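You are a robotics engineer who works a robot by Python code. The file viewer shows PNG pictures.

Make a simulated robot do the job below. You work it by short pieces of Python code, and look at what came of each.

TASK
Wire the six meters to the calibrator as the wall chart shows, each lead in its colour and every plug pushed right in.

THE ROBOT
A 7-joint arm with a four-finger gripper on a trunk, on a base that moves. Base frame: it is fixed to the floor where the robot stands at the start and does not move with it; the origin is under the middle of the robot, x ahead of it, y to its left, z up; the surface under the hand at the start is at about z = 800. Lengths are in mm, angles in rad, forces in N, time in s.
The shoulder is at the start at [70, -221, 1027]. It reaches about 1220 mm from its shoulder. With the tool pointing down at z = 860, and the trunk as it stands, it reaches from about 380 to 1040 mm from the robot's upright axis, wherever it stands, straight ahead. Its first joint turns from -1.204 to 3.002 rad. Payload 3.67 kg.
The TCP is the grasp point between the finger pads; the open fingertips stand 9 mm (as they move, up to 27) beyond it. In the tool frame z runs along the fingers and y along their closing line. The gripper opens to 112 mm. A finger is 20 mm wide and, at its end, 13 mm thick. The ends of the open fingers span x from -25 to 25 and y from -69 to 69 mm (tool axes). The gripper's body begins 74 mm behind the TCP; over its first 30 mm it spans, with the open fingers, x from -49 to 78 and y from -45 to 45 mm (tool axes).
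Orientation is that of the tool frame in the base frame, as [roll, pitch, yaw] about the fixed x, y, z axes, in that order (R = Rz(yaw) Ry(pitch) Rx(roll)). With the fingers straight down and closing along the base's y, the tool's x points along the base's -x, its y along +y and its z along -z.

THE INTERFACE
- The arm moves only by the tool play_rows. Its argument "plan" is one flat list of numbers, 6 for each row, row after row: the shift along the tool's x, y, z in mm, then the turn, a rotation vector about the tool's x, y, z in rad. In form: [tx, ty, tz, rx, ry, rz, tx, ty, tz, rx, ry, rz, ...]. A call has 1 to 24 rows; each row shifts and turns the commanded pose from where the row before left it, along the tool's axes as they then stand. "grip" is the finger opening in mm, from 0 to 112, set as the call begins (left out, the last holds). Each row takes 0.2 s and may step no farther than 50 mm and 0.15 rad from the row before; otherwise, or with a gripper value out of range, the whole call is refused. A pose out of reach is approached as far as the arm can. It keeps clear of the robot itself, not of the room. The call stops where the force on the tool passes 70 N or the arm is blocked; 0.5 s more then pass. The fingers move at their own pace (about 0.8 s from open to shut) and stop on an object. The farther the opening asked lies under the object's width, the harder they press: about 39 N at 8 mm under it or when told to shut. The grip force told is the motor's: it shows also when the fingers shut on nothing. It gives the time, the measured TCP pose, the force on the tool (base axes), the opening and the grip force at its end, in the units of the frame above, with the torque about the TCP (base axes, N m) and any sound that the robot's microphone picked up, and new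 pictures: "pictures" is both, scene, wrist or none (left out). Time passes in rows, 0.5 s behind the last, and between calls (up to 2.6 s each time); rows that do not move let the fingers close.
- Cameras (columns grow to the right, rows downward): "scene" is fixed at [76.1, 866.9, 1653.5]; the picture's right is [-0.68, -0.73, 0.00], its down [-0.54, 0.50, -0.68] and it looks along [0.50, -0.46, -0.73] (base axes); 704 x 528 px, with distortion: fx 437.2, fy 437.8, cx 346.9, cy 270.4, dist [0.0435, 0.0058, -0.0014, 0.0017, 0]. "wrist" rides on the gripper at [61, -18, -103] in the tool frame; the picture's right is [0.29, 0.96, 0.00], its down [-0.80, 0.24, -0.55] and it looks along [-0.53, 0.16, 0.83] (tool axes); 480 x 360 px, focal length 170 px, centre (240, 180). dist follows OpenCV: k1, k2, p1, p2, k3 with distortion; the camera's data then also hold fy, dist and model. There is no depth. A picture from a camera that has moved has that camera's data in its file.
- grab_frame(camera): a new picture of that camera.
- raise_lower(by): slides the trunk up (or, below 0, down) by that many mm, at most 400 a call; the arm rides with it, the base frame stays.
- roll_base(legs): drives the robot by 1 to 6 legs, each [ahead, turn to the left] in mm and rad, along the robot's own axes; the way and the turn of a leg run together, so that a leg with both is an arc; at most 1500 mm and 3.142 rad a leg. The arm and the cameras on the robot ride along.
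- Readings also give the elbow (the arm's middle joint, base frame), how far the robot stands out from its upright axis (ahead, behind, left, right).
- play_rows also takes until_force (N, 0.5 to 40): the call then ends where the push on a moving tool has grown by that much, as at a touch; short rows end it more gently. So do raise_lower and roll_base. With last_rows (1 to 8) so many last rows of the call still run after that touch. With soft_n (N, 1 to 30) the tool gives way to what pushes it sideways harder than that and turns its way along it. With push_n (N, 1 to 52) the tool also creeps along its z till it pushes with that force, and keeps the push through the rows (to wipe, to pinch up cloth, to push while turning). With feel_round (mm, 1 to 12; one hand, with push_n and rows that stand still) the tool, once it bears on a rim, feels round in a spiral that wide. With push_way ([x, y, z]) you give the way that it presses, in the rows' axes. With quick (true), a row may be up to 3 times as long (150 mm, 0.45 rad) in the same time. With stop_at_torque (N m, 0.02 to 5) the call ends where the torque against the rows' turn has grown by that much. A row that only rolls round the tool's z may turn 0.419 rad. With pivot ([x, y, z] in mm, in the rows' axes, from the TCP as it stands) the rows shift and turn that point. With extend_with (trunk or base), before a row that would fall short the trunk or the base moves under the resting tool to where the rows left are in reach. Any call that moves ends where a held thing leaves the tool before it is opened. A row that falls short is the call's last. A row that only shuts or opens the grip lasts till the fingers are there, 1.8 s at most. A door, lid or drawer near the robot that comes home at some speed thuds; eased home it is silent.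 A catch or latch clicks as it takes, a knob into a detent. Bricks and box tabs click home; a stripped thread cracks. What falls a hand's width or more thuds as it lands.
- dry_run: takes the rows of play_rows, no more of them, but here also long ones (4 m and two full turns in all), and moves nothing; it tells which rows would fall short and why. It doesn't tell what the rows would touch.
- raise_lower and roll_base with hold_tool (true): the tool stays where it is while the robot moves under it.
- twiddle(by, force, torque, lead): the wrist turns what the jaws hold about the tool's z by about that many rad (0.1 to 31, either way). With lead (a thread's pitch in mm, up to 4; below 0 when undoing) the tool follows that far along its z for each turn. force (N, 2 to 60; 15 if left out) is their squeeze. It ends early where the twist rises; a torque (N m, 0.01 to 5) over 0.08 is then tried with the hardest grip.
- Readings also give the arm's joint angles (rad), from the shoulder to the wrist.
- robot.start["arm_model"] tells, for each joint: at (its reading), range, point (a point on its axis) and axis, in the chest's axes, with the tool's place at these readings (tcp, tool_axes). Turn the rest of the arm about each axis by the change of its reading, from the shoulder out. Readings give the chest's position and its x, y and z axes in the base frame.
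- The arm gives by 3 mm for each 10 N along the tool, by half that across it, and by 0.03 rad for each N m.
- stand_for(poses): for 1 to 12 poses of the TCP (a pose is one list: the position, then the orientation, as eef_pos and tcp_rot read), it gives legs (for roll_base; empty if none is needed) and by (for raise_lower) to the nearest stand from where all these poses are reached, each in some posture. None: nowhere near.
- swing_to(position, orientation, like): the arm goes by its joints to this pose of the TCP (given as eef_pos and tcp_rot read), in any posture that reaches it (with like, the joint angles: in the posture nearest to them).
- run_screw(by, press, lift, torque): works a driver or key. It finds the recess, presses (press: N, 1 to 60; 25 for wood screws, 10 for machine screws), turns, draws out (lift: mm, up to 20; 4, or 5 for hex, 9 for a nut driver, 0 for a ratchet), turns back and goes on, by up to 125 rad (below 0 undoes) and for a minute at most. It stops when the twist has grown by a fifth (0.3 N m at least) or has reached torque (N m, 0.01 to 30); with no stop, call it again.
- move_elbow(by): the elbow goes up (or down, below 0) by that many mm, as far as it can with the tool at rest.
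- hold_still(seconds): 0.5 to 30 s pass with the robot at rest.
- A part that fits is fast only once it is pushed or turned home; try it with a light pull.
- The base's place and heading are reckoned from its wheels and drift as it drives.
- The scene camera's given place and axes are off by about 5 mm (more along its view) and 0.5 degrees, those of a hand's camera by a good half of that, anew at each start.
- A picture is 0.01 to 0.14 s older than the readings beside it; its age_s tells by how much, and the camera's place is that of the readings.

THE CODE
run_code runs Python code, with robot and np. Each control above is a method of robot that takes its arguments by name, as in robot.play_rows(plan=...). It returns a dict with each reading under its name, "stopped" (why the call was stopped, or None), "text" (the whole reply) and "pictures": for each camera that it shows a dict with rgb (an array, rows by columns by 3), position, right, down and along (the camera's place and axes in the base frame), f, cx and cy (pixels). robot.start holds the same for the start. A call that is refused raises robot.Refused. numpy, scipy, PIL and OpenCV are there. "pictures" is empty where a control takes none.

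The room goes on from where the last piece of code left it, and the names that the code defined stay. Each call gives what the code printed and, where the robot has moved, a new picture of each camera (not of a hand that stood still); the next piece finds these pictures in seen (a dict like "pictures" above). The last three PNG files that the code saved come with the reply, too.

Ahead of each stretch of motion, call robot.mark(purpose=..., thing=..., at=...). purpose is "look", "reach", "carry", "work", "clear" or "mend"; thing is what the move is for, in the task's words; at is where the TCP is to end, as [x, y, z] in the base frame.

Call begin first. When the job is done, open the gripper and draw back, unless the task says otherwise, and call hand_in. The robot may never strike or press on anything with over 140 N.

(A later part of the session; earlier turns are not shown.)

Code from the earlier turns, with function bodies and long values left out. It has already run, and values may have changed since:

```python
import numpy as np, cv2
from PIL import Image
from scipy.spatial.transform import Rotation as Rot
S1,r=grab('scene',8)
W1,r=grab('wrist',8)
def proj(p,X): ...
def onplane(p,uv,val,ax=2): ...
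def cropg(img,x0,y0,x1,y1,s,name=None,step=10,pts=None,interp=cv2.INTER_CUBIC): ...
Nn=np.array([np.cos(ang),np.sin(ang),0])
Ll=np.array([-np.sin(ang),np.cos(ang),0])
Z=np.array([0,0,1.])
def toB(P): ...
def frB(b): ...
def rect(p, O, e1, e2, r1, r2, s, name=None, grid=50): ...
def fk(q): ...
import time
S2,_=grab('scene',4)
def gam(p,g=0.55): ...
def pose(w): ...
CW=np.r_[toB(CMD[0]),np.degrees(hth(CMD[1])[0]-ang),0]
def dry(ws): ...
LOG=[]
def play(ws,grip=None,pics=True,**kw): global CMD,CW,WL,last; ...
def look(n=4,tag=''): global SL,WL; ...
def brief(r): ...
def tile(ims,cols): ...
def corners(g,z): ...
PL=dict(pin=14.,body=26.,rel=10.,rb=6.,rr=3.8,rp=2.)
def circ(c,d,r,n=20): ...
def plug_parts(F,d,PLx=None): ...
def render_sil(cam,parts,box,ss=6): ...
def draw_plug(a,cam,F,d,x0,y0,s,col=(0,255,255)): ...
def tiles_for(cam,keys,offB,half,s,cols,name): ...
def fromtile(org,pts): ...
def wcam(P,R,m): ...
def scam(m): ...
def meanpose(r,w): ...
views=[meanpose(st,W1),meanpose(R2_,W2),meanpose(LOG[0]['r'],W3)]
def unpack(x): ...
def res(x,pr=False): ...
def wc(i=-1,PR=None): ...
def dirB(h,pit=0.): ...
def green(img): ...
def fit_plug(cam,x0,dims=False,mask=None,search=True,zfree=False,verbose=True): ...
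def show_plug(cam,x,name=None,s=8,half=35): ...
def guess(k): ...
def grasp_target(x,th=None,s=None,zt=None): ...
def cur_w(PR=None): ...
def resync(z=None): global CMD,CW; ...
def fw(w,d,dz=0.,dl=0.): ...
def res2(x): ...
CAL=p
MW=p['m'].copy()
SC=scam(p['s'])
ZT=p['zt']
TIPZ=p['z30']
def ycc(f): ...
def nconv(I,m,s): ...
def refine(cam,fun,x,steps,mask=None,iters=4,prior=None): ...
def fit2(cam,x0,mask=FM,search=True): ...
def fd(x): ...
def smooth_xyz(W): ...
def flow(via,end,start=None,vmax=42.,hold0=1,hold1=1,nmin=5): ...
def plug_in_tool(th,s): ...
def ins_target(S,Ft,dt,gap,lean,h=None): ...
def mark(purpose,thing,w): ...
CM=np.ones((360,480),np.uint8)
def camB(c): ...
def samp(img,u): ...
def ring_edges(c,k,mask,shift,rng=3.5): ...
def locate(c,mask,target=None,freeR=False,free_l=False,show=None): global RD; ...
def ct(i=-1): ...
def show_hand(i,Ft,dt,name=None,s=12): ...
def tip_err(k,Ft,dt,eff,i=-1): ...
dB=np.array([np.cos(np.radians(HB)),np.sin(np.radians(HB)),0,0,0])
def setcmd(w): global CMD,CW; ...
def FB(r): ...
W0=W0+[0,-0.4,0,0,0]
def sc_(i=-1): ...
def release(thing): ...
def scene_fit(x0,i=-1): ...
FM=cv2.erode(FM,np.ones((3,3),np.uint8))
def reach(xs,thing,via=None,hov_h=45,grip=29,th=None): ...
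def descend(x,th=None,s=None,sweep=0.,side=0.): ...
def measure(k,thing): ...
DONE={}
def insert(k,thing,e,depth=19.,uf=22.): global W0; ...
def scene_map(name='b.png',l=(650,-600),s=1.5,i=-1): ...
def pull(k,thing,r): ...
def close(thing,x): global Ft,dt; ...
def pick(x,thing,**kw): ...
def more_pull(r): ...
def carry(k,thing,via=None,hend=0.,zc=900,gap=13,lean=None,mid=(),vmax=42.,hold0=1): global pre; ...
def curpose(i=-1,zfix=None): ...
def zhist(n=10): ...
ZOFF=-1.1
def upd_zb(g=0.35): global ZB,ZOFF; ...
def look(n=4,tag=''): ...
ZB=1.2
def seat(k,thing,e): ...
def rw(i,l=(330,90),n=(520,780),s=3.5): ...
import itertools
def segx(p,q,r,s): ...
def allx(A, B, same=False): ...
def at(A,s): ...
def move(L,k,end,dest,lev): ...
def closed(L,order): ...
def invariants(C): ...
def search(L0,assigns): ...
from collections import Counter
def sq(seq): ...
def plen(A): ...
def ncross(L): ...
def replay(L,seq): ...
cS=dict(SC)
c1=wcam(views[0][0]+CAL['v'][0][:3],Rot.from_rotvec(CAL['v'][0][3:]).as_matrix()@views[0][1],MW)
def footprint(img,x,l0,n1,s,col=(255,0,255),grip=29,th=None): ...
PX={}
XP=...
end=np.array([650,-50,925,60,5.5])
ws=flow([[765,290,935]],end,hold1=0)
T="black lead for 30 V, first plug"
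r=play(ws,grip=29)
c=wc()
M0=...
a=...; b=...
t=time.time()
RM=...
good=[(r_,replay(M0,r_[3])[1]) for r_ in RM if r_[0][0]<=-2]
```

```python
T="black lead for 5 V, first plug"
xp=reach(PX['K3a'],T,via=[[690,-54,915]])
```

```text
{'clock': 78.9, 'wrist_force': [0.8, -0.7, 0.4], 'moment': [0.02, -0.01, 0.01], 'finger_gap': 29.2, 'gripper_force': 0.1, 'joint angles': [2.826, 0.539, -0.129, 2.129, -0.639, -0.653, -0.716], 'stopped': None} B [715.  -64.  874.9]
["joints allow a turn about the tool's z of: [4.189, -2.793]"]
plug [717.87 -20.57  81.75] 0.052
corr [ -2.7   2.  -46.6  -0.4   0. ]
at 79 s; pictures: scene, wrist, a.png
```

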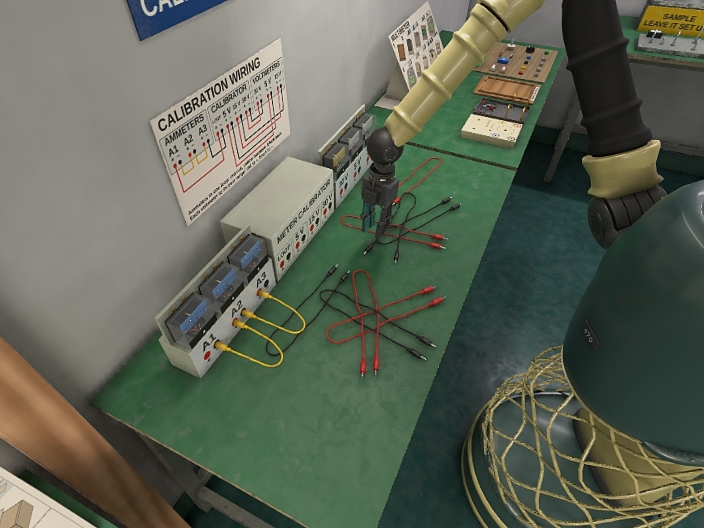

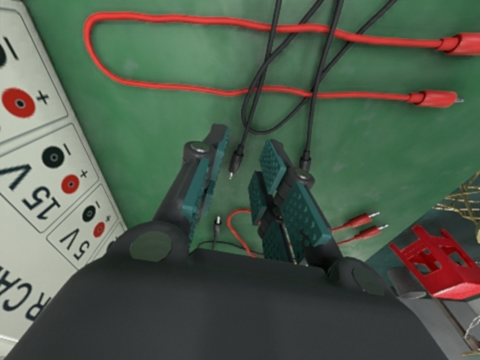

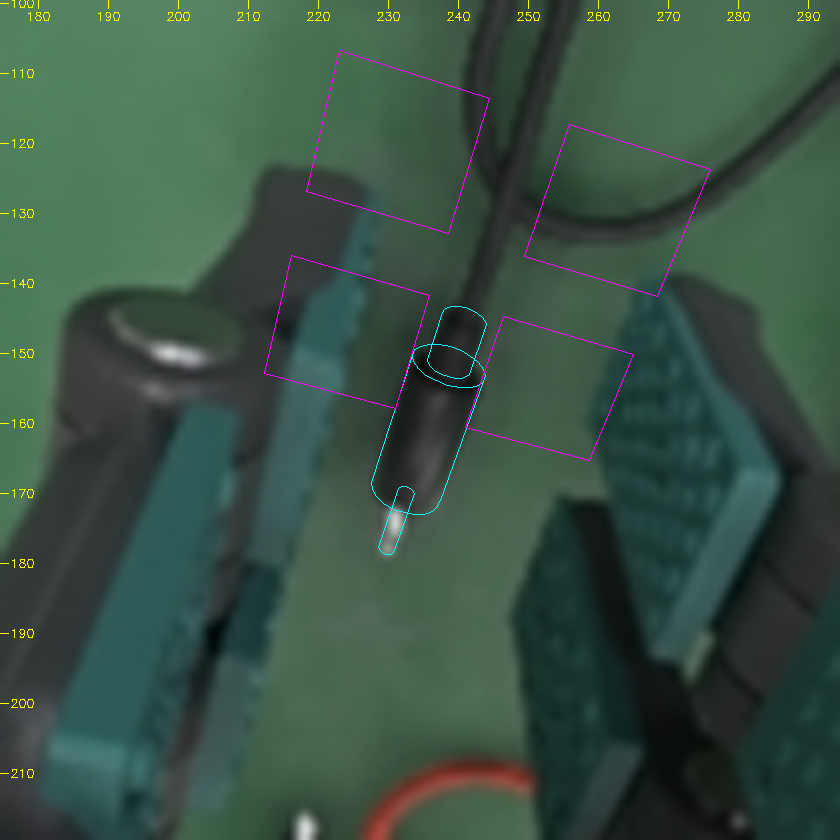

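```python
print(ZB); s=pick(xp,T,sweep=21.)
cropg(gam(WL,.6),170,60,330,220,6,'a.png');
```

```text
1.2383481888206438
down F (array([-0.2, -0.2,  0.7]), array([ 0.  ,  0.  , -0.01])) z 828.9 cmd [709.2 -61.4 827.4  81.5   5.5]
plug [718.2  -23.94  79.1 ] 0.069
s 10.6 lat -1.42 dh -2.5
NOT closing
at 81 s; pictures: scene, wrist, c.png, a.png
```

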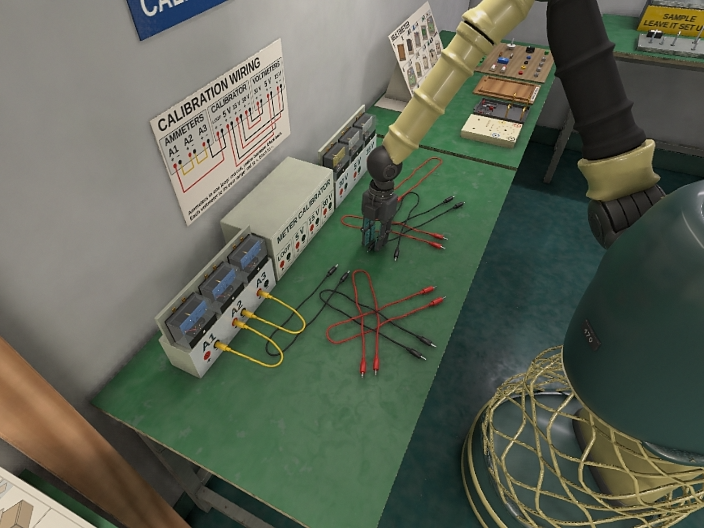

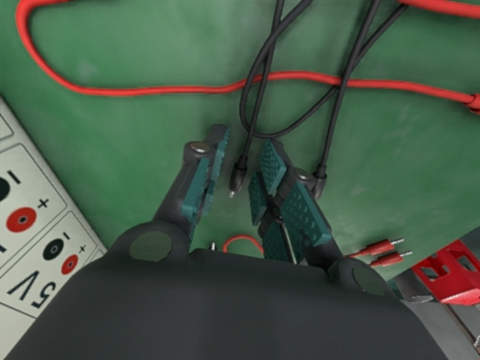

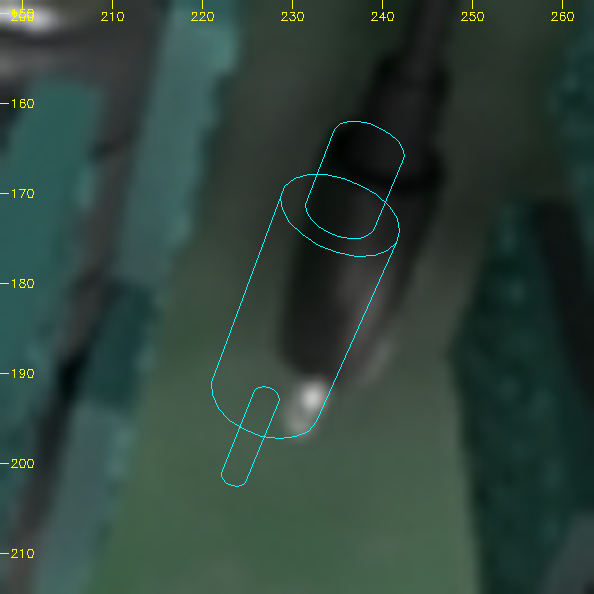

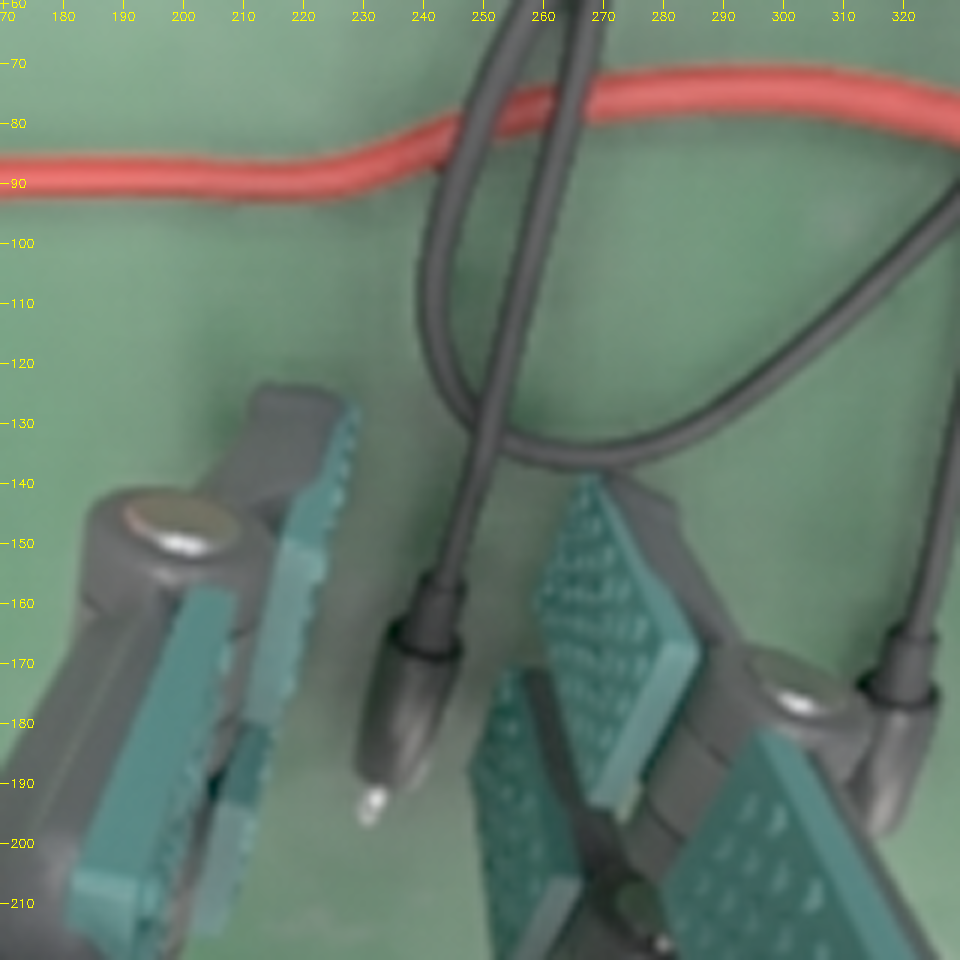

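```python
def multi_fit(c,x0,mask=FM,dl=(-4,0,4),df=(-8,-4,0,4)):
    best=None; h=np.radians(x0[2])
    for a in df:
        for b in dl:
            x=[x0[0]+a*np.cos(h)-b*np.sin(h),x0[1]+a*np.sin(h)+b*np.cos(h),x0[2]]
            try: x,e=refine(c,lambda x:(frB([x[0],x[1],ZT+PL['rb']]),dirB(x[2]),PL),x,[.25,.25,.8],mask,iters=3)
            except Exception as ex: continue
            u=proj(c,frB([x[0],x[1],ZT+6])+dirB(x[2])*9); br=samp(c['rgbf'],u[None])[0].min()
            sc=e-br/5000
            if best is None or sc<best[0]: best=(sc,x,e)
    x,e=refine(c,lambda x:(frB([x[0],x[1],ZT+PL['rb']]),dirB(x[2]),PL),best[1],[.25,.25,.8],mask); print('plug',x.round(2),round(e,3)); return x
def rel(x):
    w=cur_w(); h=np.radians(w[3]); th=np.radians(w[4])
    s=(x[0]-w[0])*np.cos(h)+(x[1]-w[1])*np.sin(h)-(25*np.cos(th)+TIPZ*np.sin(th))-0.85*(w[2]-(ZT+25*np.sin(th)+TIPZ*np.cos(th)))
    return s,-(x[0]-w[0])*np.sin(h)+(x[1]-w[1])*np.cos(h),x[2]-w[3]
c=wc(); x1=multi_fit(c,[714,-31,83]); print(rel(x1)); a1=show_plug(c,x1,None,s=9,half=33)
a=CW.copy(); r=play([fw(a,-4,-0.2,1),fw(a,-11,-0.3,3),fw(a,-17,-0.3,5),fw(a,-20,-0.3,5.5)]); print(FB(r)); look(4,'sweep2')
c=wc(); x2=multi_fit(c,[x1[0]-3,x1[1]-10,x1[2]],df=(-8,-4,0,4,8)); print(rel(x2)); a2=show_plug(c,x2,None,s=9,half=33)
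Image.fromarray(tile([a1,a2],2)).save('c.png'); cropg(gam(WL,.6),170,60,330,220,6,'a.png');
```

```text
plug [712.56 -32.39  83.72] 0.052
(np.float64(1.4230720182098602), np.float64(2.929332428780695), np.float64(2.1268811898283673))
(array([0.2, 0. , 1.6]), array([-0.02,  0.04, -0.02]))
plug [713.82 -35.09  79.04] 0.035
(np.float64(19.204234457092177), np.float64(-4.820763134038893), np.float64(-2.547051206721733))
at 82 s; pictures: scene, wrist, c.png, a.png
```

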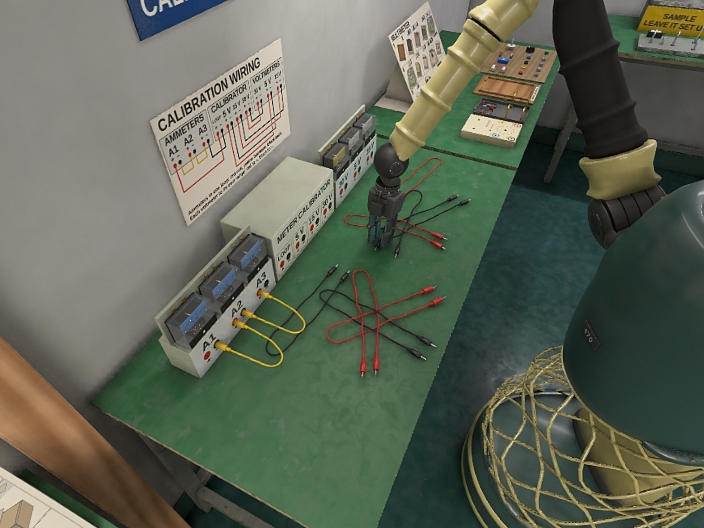

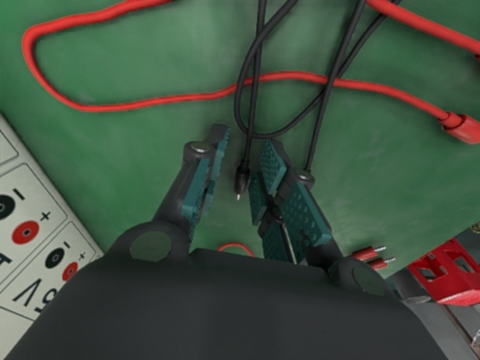

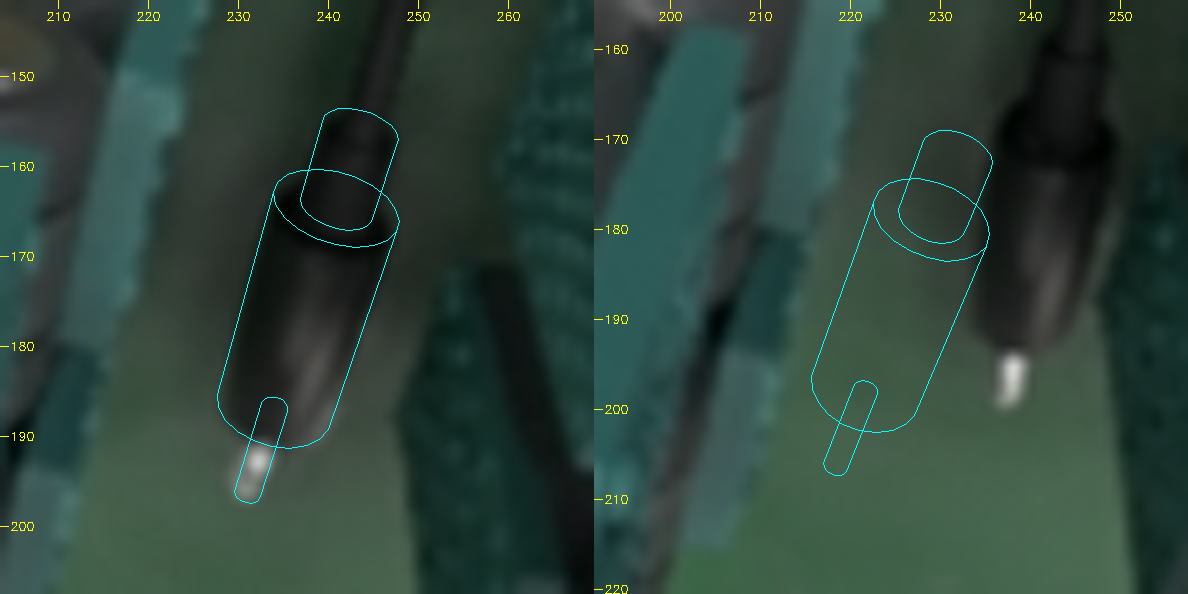

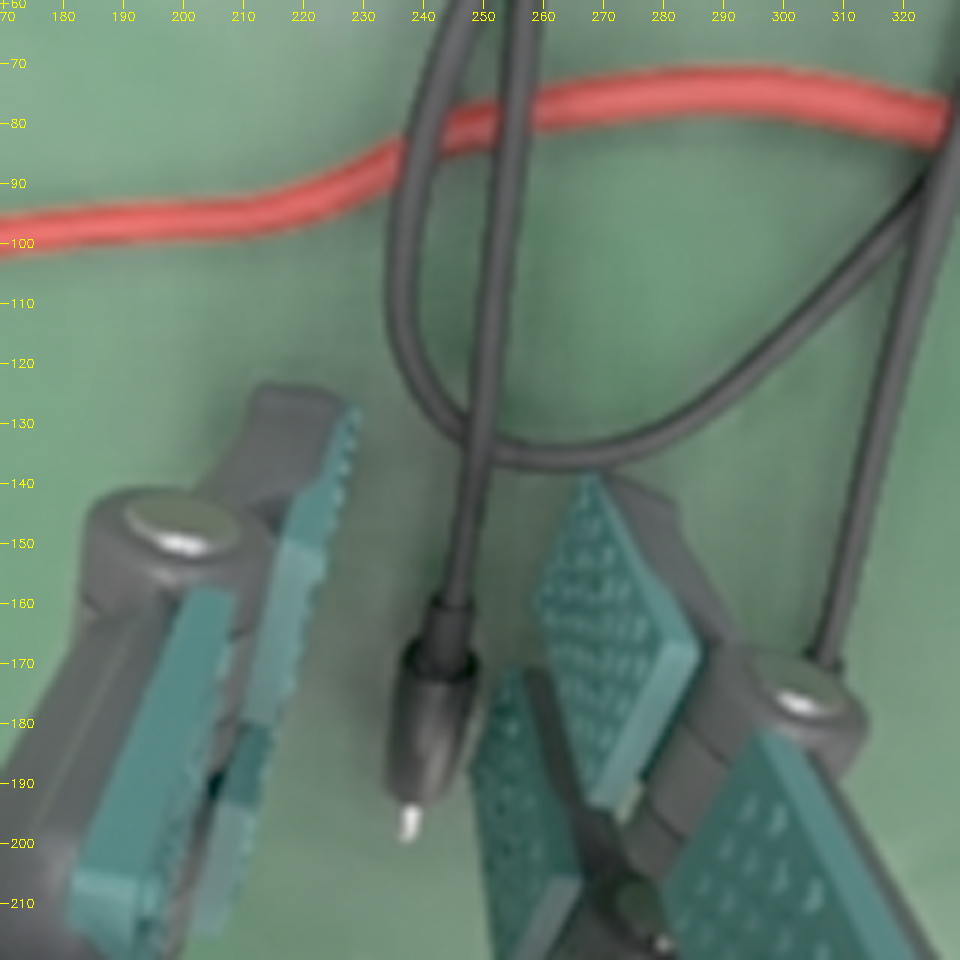

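```python
def from_px(c,tip,tail):
    a=toB(onplane(c,tip,ZT+6)[0]); b=toB(onplane(c,tail,ZT+6)[0]); h=np.arctan2(a[1]-b[1],a[0]-b[0])
    hd=np.degrees(h); hd+=360*np.round((CW[3]-hd)/360)
    return [a[0]-14*np.cos(h),a[1]-14*np.sin(h),hd]
c=wc(); x2=fit2(c,from_px(c,(237.3,199.5),(244.8,160)),mask=None,search=False); print(rel(x2))
s_,lat,dh=rel(x2)
a=CW.copy(); g=fw(a,0,0,lat-dh*np.pi/180*30); g[3]+=dh
r=play([a+(g-a)*.5,g]); look(3,'down'); c=wc(); x3=fit2(c,x2,search=False); s_,lat,dh=rel(x3); print(rel(x3),FB(r)); a1=show_plug(c,x3,None,s=9,half=33)
r=play([CW],grip=3); print('closed',r['finger_gap'],r['gripper_force'],FB(r)); look(3,'closed')
Ft,dt=plug_in_tool(5.5,s_+0.5); Ft=Ft+[0,0,-0.2]
Image.fromarray(tile([a1,show_hand(-1,Ft,dt,s=9)],2)).save('c.png'); scene_map(l=(200,-600),s=2)
```

```text
plug [698.12 -48.81  90.4 ] 0.097
(np.float64(3.327690535037058), np.float64(8.706457129919933), np.float64(8.814127312254115))
plug [697.21 -49.73  90.66] 0.058
(np.float64(2.2121935719812624), np.float64(0.47902096531486665), np.float64(0.1742852867891287)) (array([-0.1, -0.2,  1. ]), array([-0.01,  0.03,  0.  ]))
closed 12.4 33.6 (array([0.2, 0.5, 0.4]), array([0., 0., 0.]))
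at 84 s; pictures: scene, wrist, c.png, b.png
```

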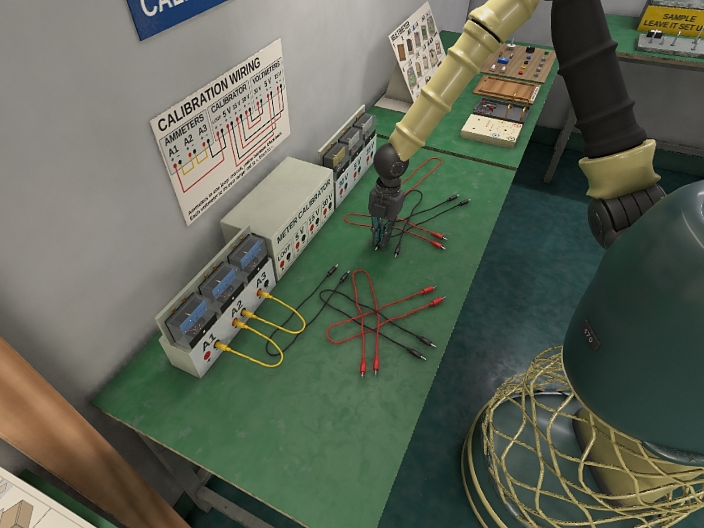

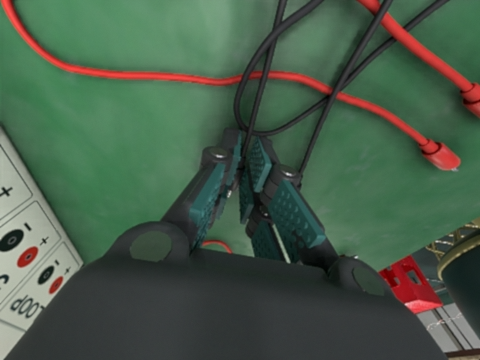

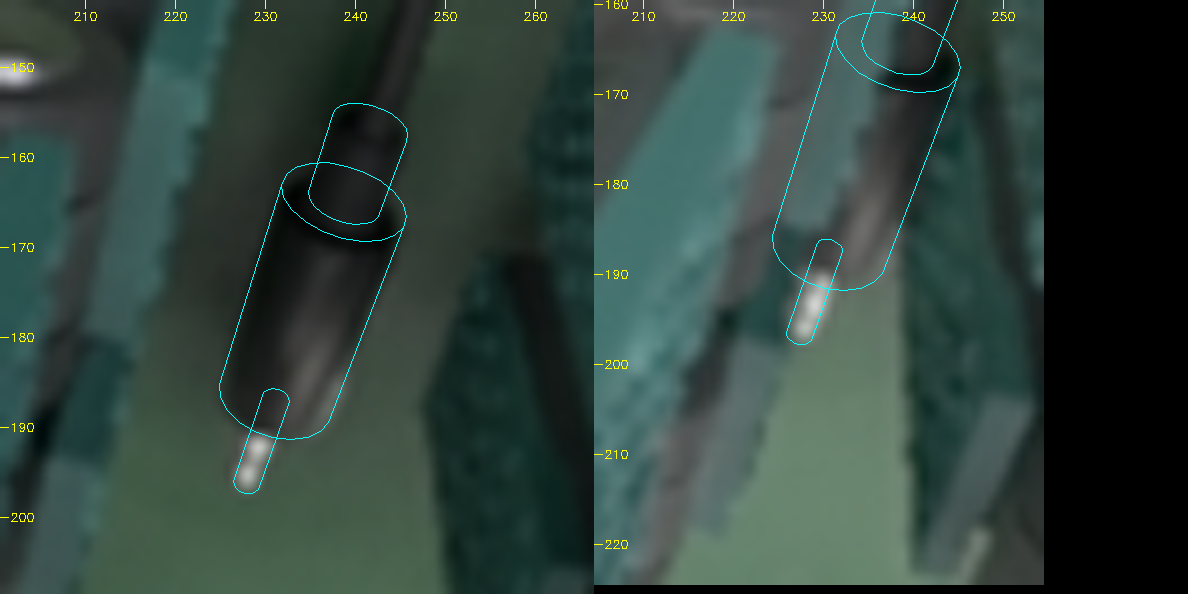

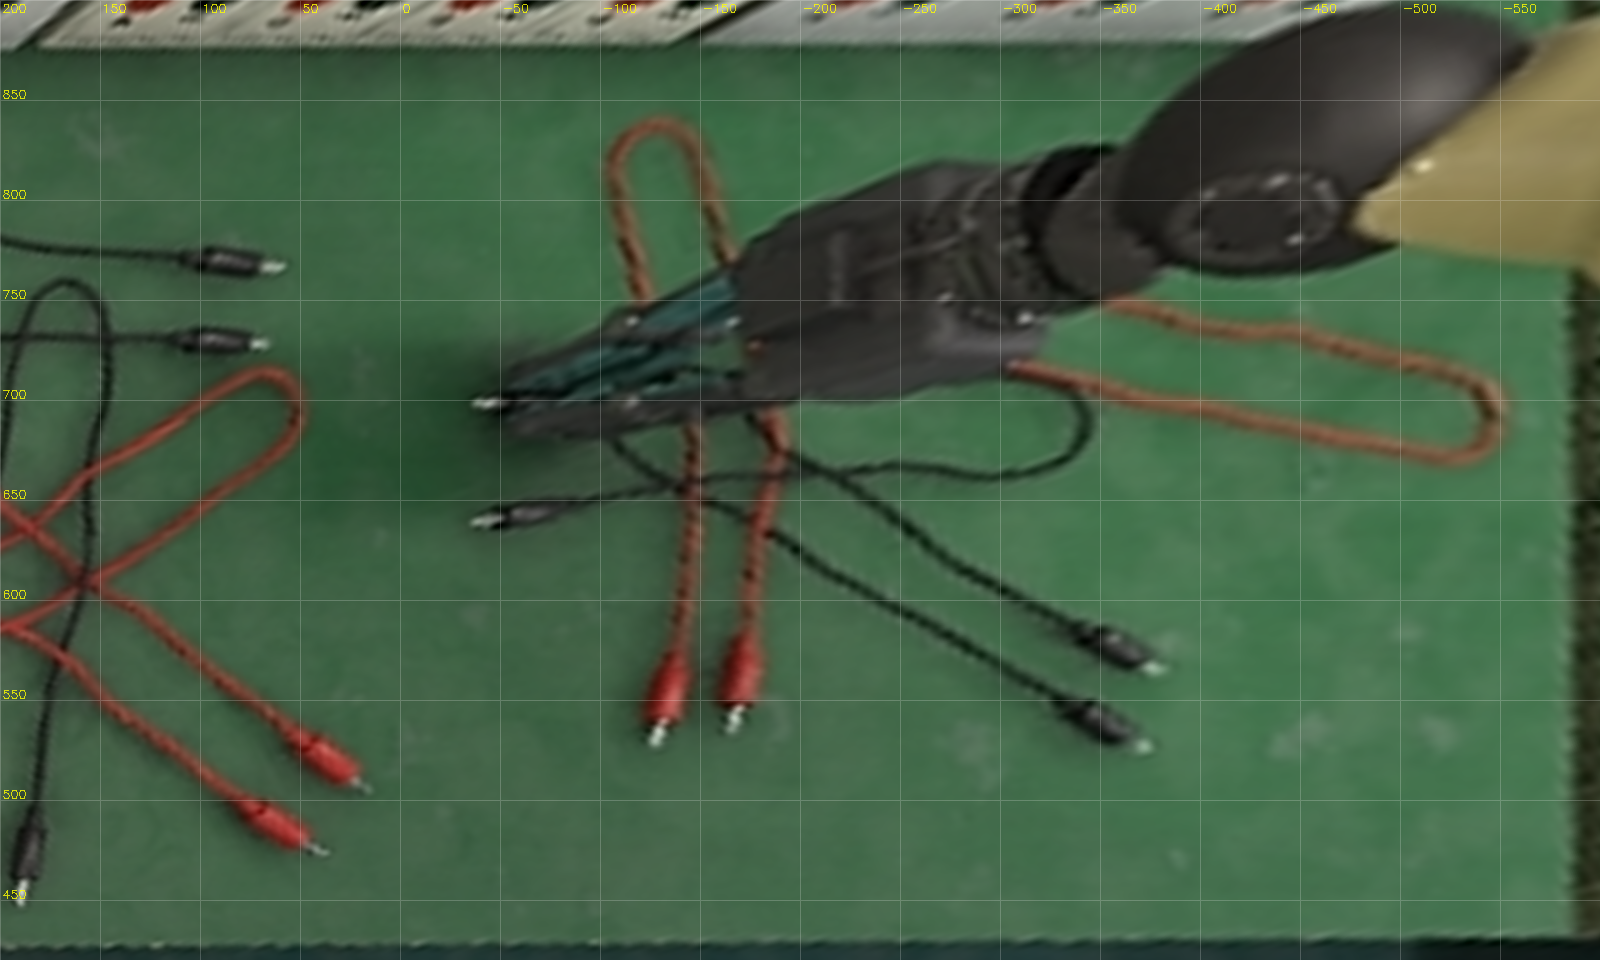

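```python
end=np.array([718,30,885,72,5.5]); mark("carry",T,[835,44,863])
ws=flow([[699,-72,872]],end,vmax=22,hold1=0); r=play(ws); brief(r); look(4,'K3a drawn'); scene_map(l=(200,-600),s=2)
```

```text
{'clock': 86.0, 'wrist_force': [0.2, 0.5, 0.4], 'moment': [-0.03, 0.05, 0.0], 'finger_gap': 12.4, 'gripper_force': 33.8, 'joint angles': [2.728, 0.393, 0.002, 2.072, -0.499, -0.627, -0.506], 'stopped': None} B [718.3  29.1 886.8]
["joints allow a turn about the tool's z of: [3.142, -2.967]"]
at 86 s; pictures: scene, wrist, b.png
```

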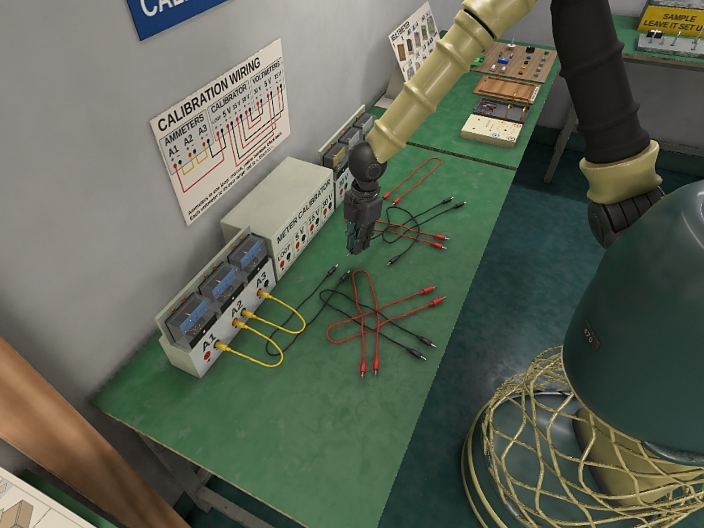

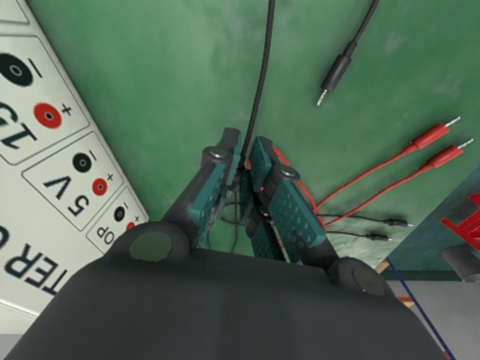

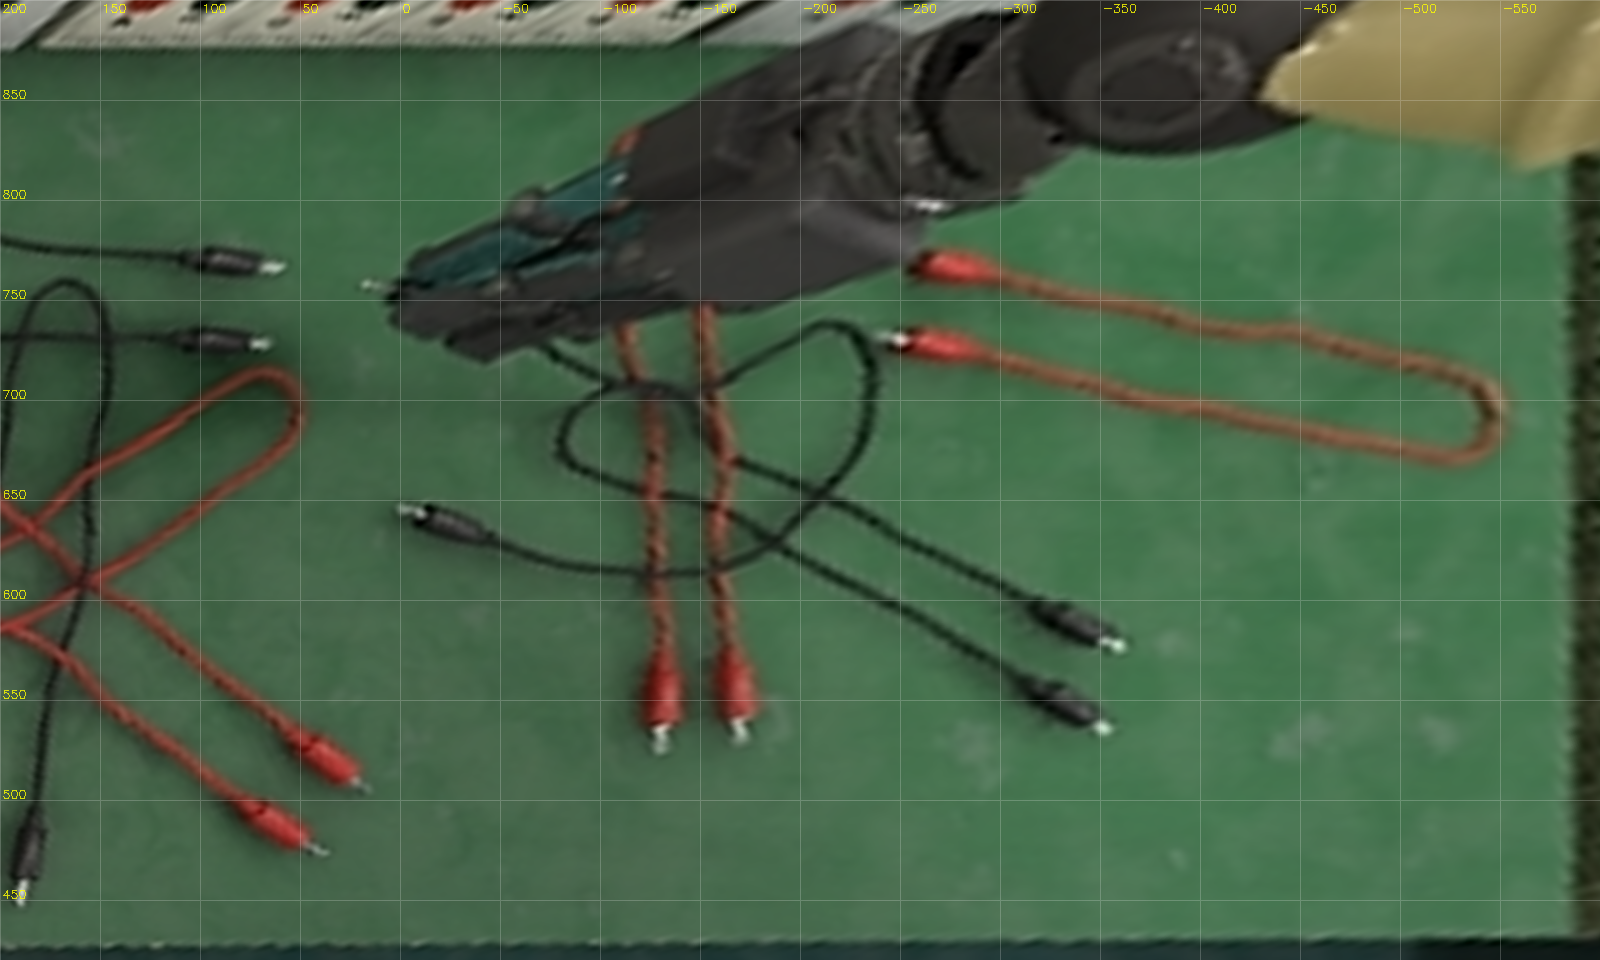

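```python
T="black lead for 15 V, first plug"
end=np.array([772,8,828.75+ZOFF+0.3,56,5.5]); mark("mend",T,end)
ws=flow([[770,9,860]],end,vmax=20,hold0=0,hold1=2); r=play(ws); print(FB(r))
a=CW.copy(); r=play([a,fw(a,-5),fw(a,-12,-0.3)],grip=23); print(FB(r))
look(4,'regrip'); c=wc(); h=np.radians(a[3]); w=cur_w()
FM2=cv2.erode(FM,np.ones((3,7),np.uint8))
x3=fit2(c,[w[0]+42*np.cos(h),w[1]+42*np.sin(h),w[3]],mask=FM2,search=False); print(rel(x3)); show_plug(c,x3,'c.png',s=9,half=45);
```

```text
(array([-0.4,  0.3,  0.2]), array([-0.03,  0.  , -0.01]))
(array([0.5, 1.2, 3.5]), array([-0.03,  0.03,  0.  ]))
plug [789.27  30.42  57.15] 0.05
(np.float64(10.947310911461242), np.float64(0.1300445467146929), np.float64(0.9775235137545621))
at 89 s; pictures: scene, wrist, c.png
```

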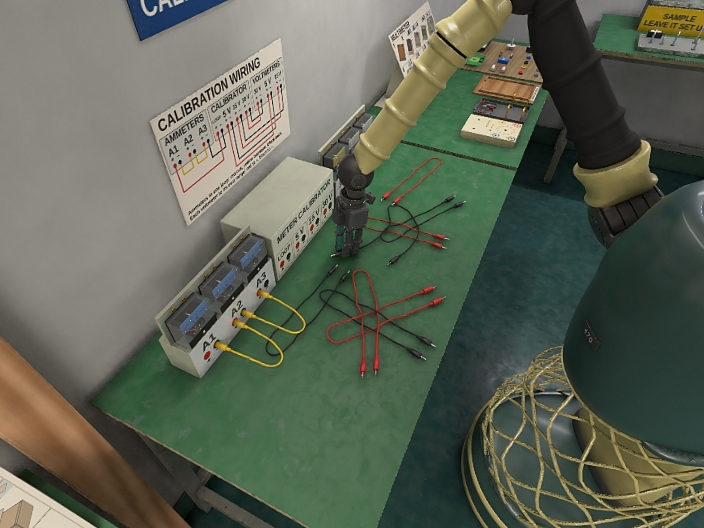

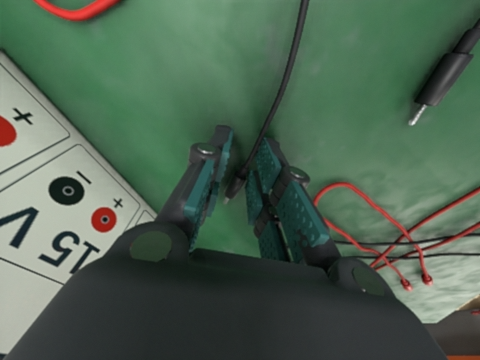

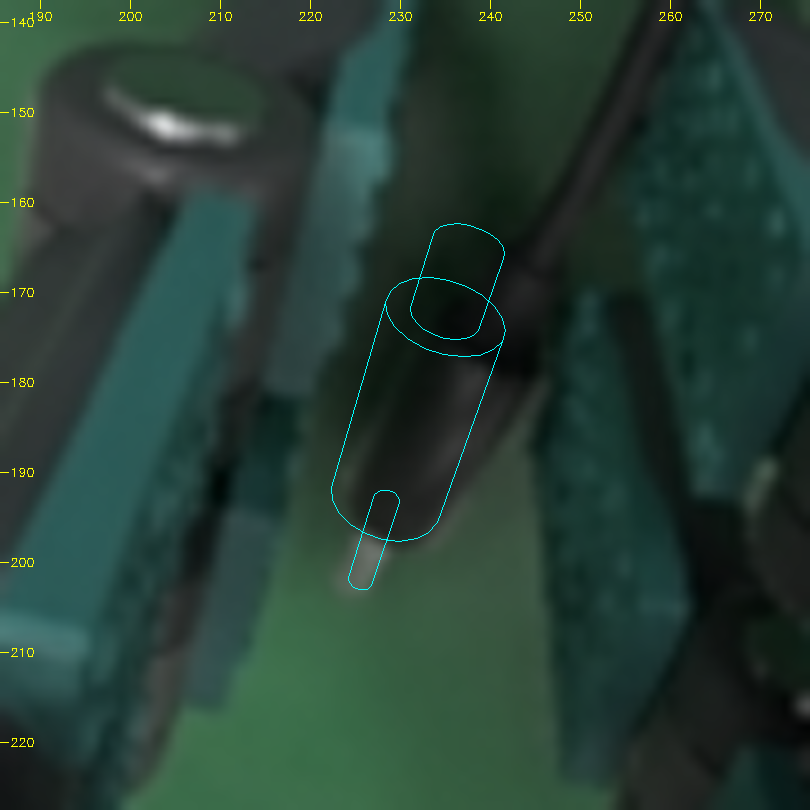

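```python
r=play([fw(CW,-2.2,0,2.5)]); r=play([CW],grip=3); print('closed',r['finger_gap'],r['gripper_force'],FB(r)); look(5,'closed')
Ft,dt=plug_in_tool(5.5,14.8); Ft=Ft+[0,0,-0.2]
def hand_img(i,s=14):
    a=cropg(gam(LOG[i]['W'],.5),212,175,247,215,s,step=5); draw_plug(a,ct(i),Ft,dt,212,175,s); return a
Image.fromarray(tile([hand_img(-1),hand_img(28)],2)).save('c.png')
```

```text
closed 12.2 34.6 (array([-0.1,  0.6,  0.1]), array([-0.01, -0.02,  0.02]))
at 90 s; pictures: scene, wrist, c.png
```

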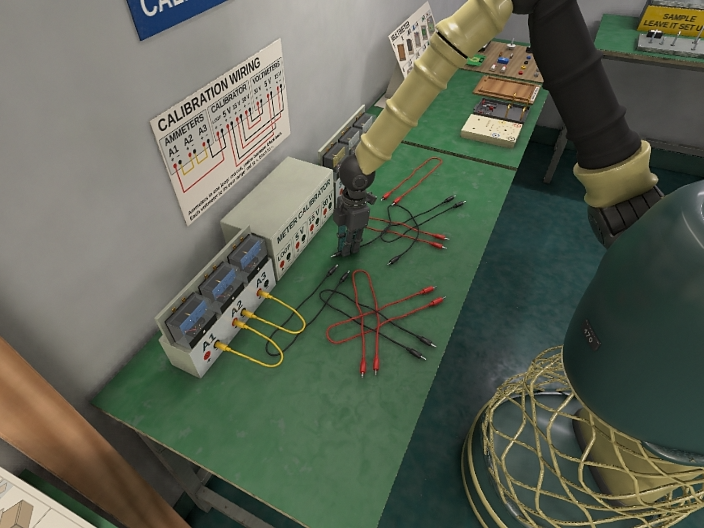

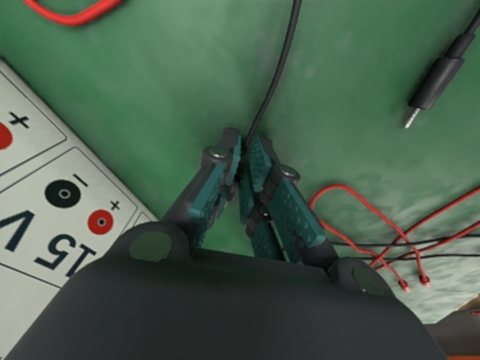

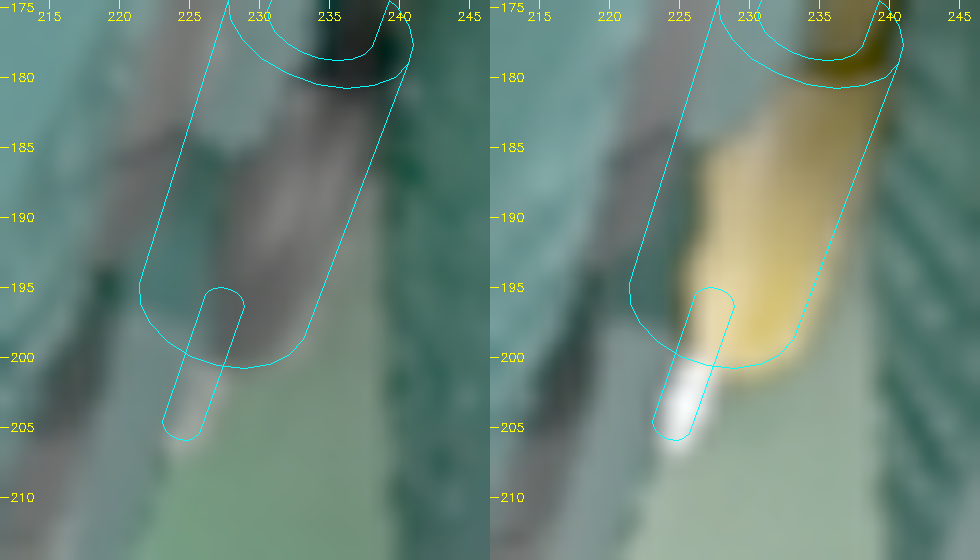

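```python
Ft=Ft+dt*0.3
e=carry('C15-',T,via=[[768,-6,872],[792,-33,874]])
scene_map(l=(200,-600),s=2)
```

```text
{'clock': 92.9, 'wrist_force': [-0.3, -0.4, -0.7], 'moment': [-0.02, -0.01, 0.0], 'finger_gap': 12.2, 'gripper_force': 35.0, 'joint angles': [2.602, 0.169, -0.274, 1.934, -0.047, -0.538, 0.225], 'stopped': None} B [810.1 -36.9 863.4]
["joints allow a turn about the tool's z of: [2.793, -4.189]"]
rings {'L-': 48, 'C15-': 27, 'C30-': 48, 'V30+': 48, 'V30-': 40} shift [ 1.15 -0.65 -1.38] eff [ 0.93 -0.33 -1.63] sd [0.41 0.44 0.43] dR -0.02 rot [0.2 1.7 0.6] dl [ 0.31 -0.21 -0.15 -0.19  0.66] rms 0.5
tip err [12.14  1.6  -0.52] dir [1.    0.011 0.015]
at 93 s; pictures: scene, wrist, a.png, b.png
```

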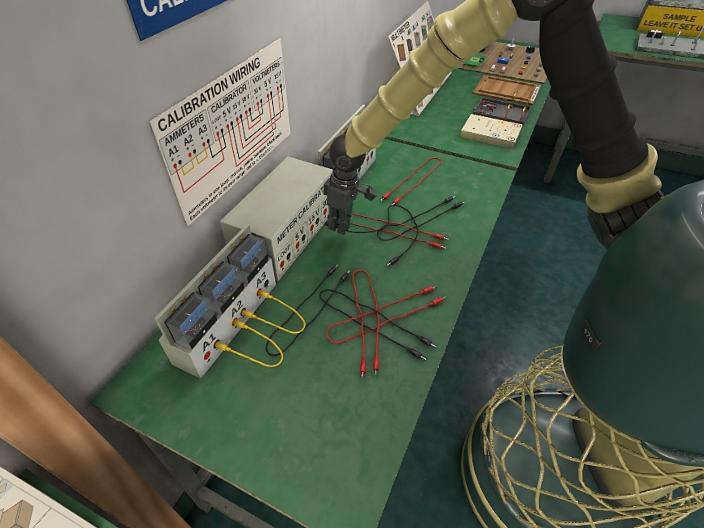

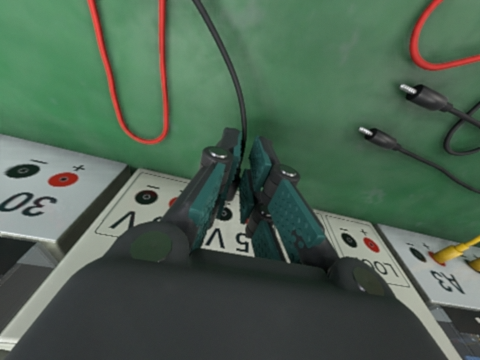

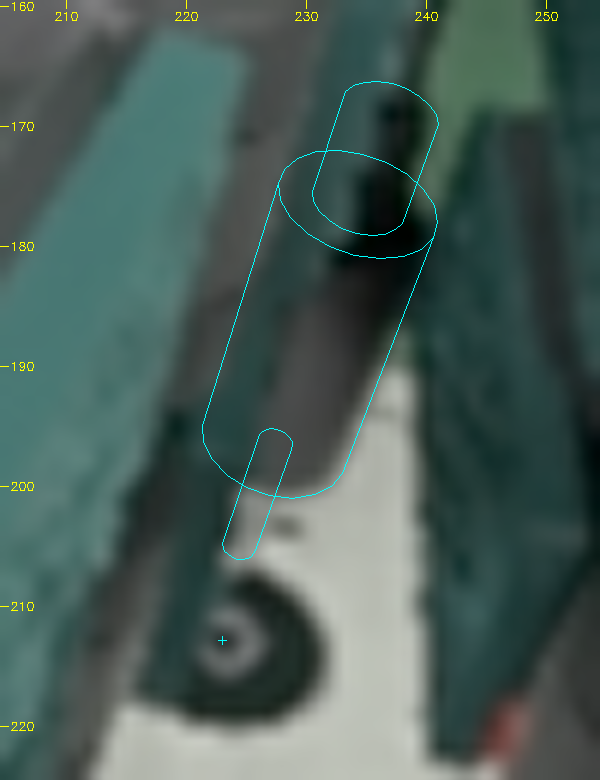

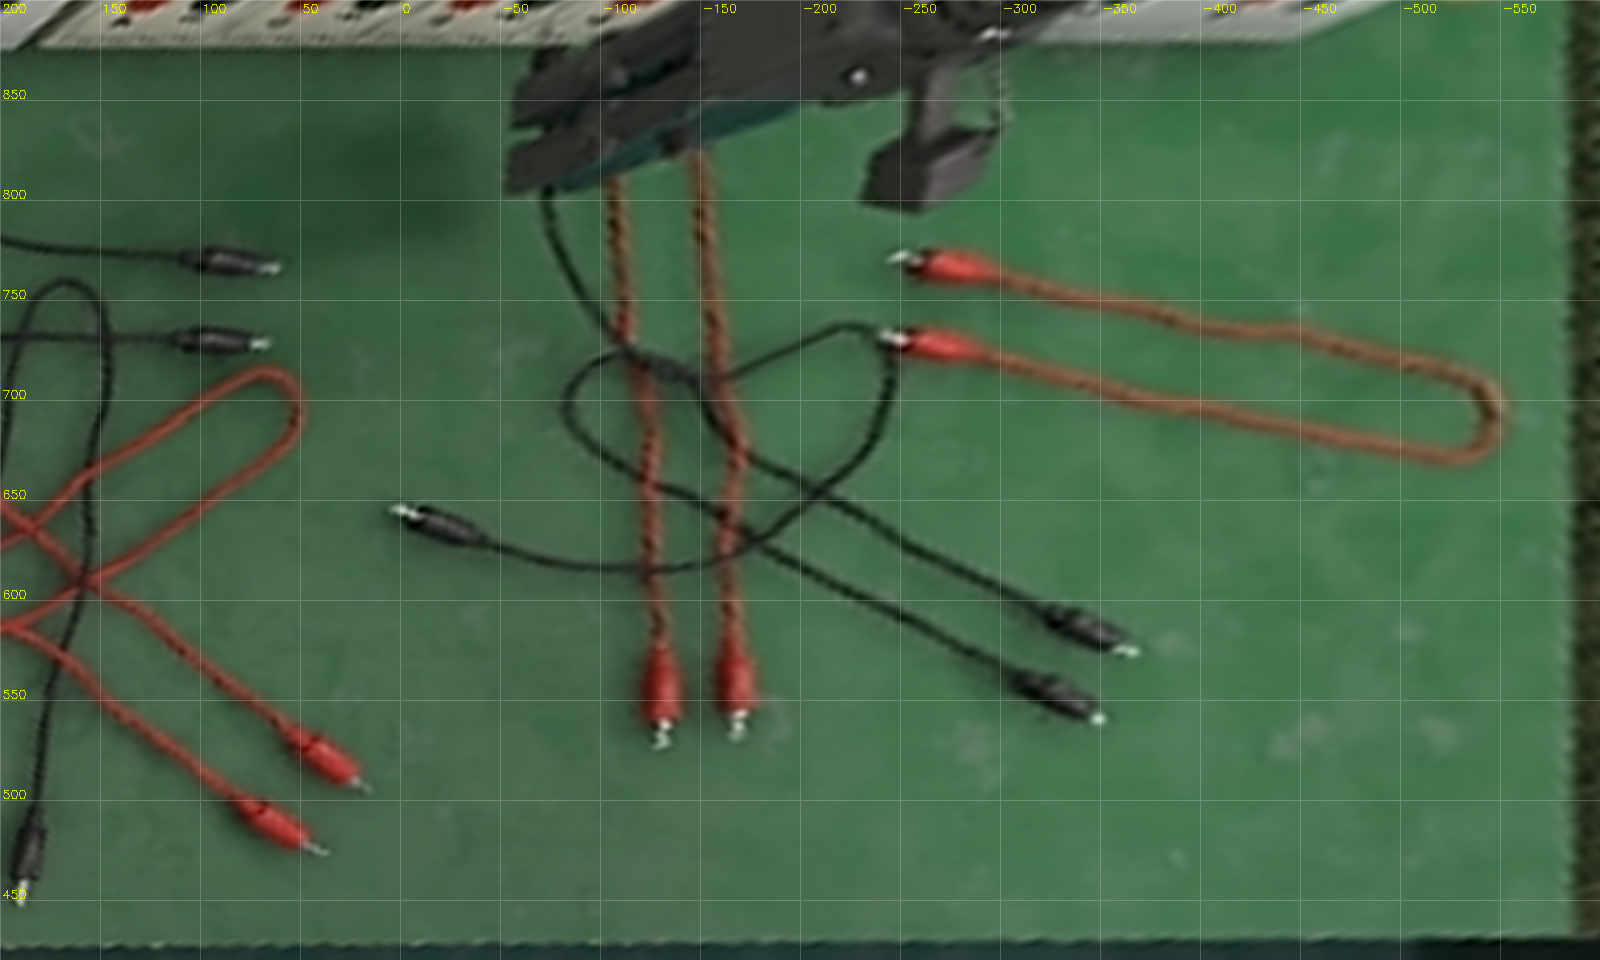

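```python
def pull(k,thing,r):
    F=-FB(r)[0][0]; d=(CW-W0)[0]; d0=d-F/3.6
    r=play([W0+dB*(d0),W0+dB*(d0-2.3),W0+dB*(d0-2.3)]); print('pull',FB(r),[l for l in r['text'].split('\n') if 'heard' in l])
    look(3,thing+' pull'); c=wc(); eff=locate(c,CM,k); e,dd=tip_err(k,Ft,dt,eff); print('seated',e.round(2))
    Image.fromarray(tile([hand_img(-2,11),hand_img(-1,11)],2)).save('c.png')
    DONE[k]=e; return r,e
ok=seat('C15-',T,e+[0,0.2,0]); print(ok)
if ok:
    release(T); look(4,'released'); cropg(gam(WL,.7),60,0,420,260,4,'a.png')
scene_map(l=(200,-600),s=2)
```

```text
push (array([-17.1,  -0.3,   0.9]), array([-0.04,  0.3 , -0.03])) heard ['heard: snap']
depth [14.5 -0.9  1.4  0.1 -0.7]
pull (array([ 2.6, -0.9, -1.3]), array([-0.05,  0.06, -0.07])) []
rings {'L-': 48, 'C5+': 29, 'C30+': 28, 'C30-': 48, 'V30+': 48, 'V30-': 25} shift [ 0.78 -0.91 -0.75] eff [ 0.52 -0.84 -1.  ] sd [0.4  0.39 0.39] dR -0.01 rot [-0.3  2.1  0.8] dl [ 0.53 -0.17 -0.11 -0.1  -0.2   0.67] rms 0.46
seated [-13.26  -0.06  -0.46]
True
at 97 s; pictures: scene, wrist, c.png, a.png, b.png
```

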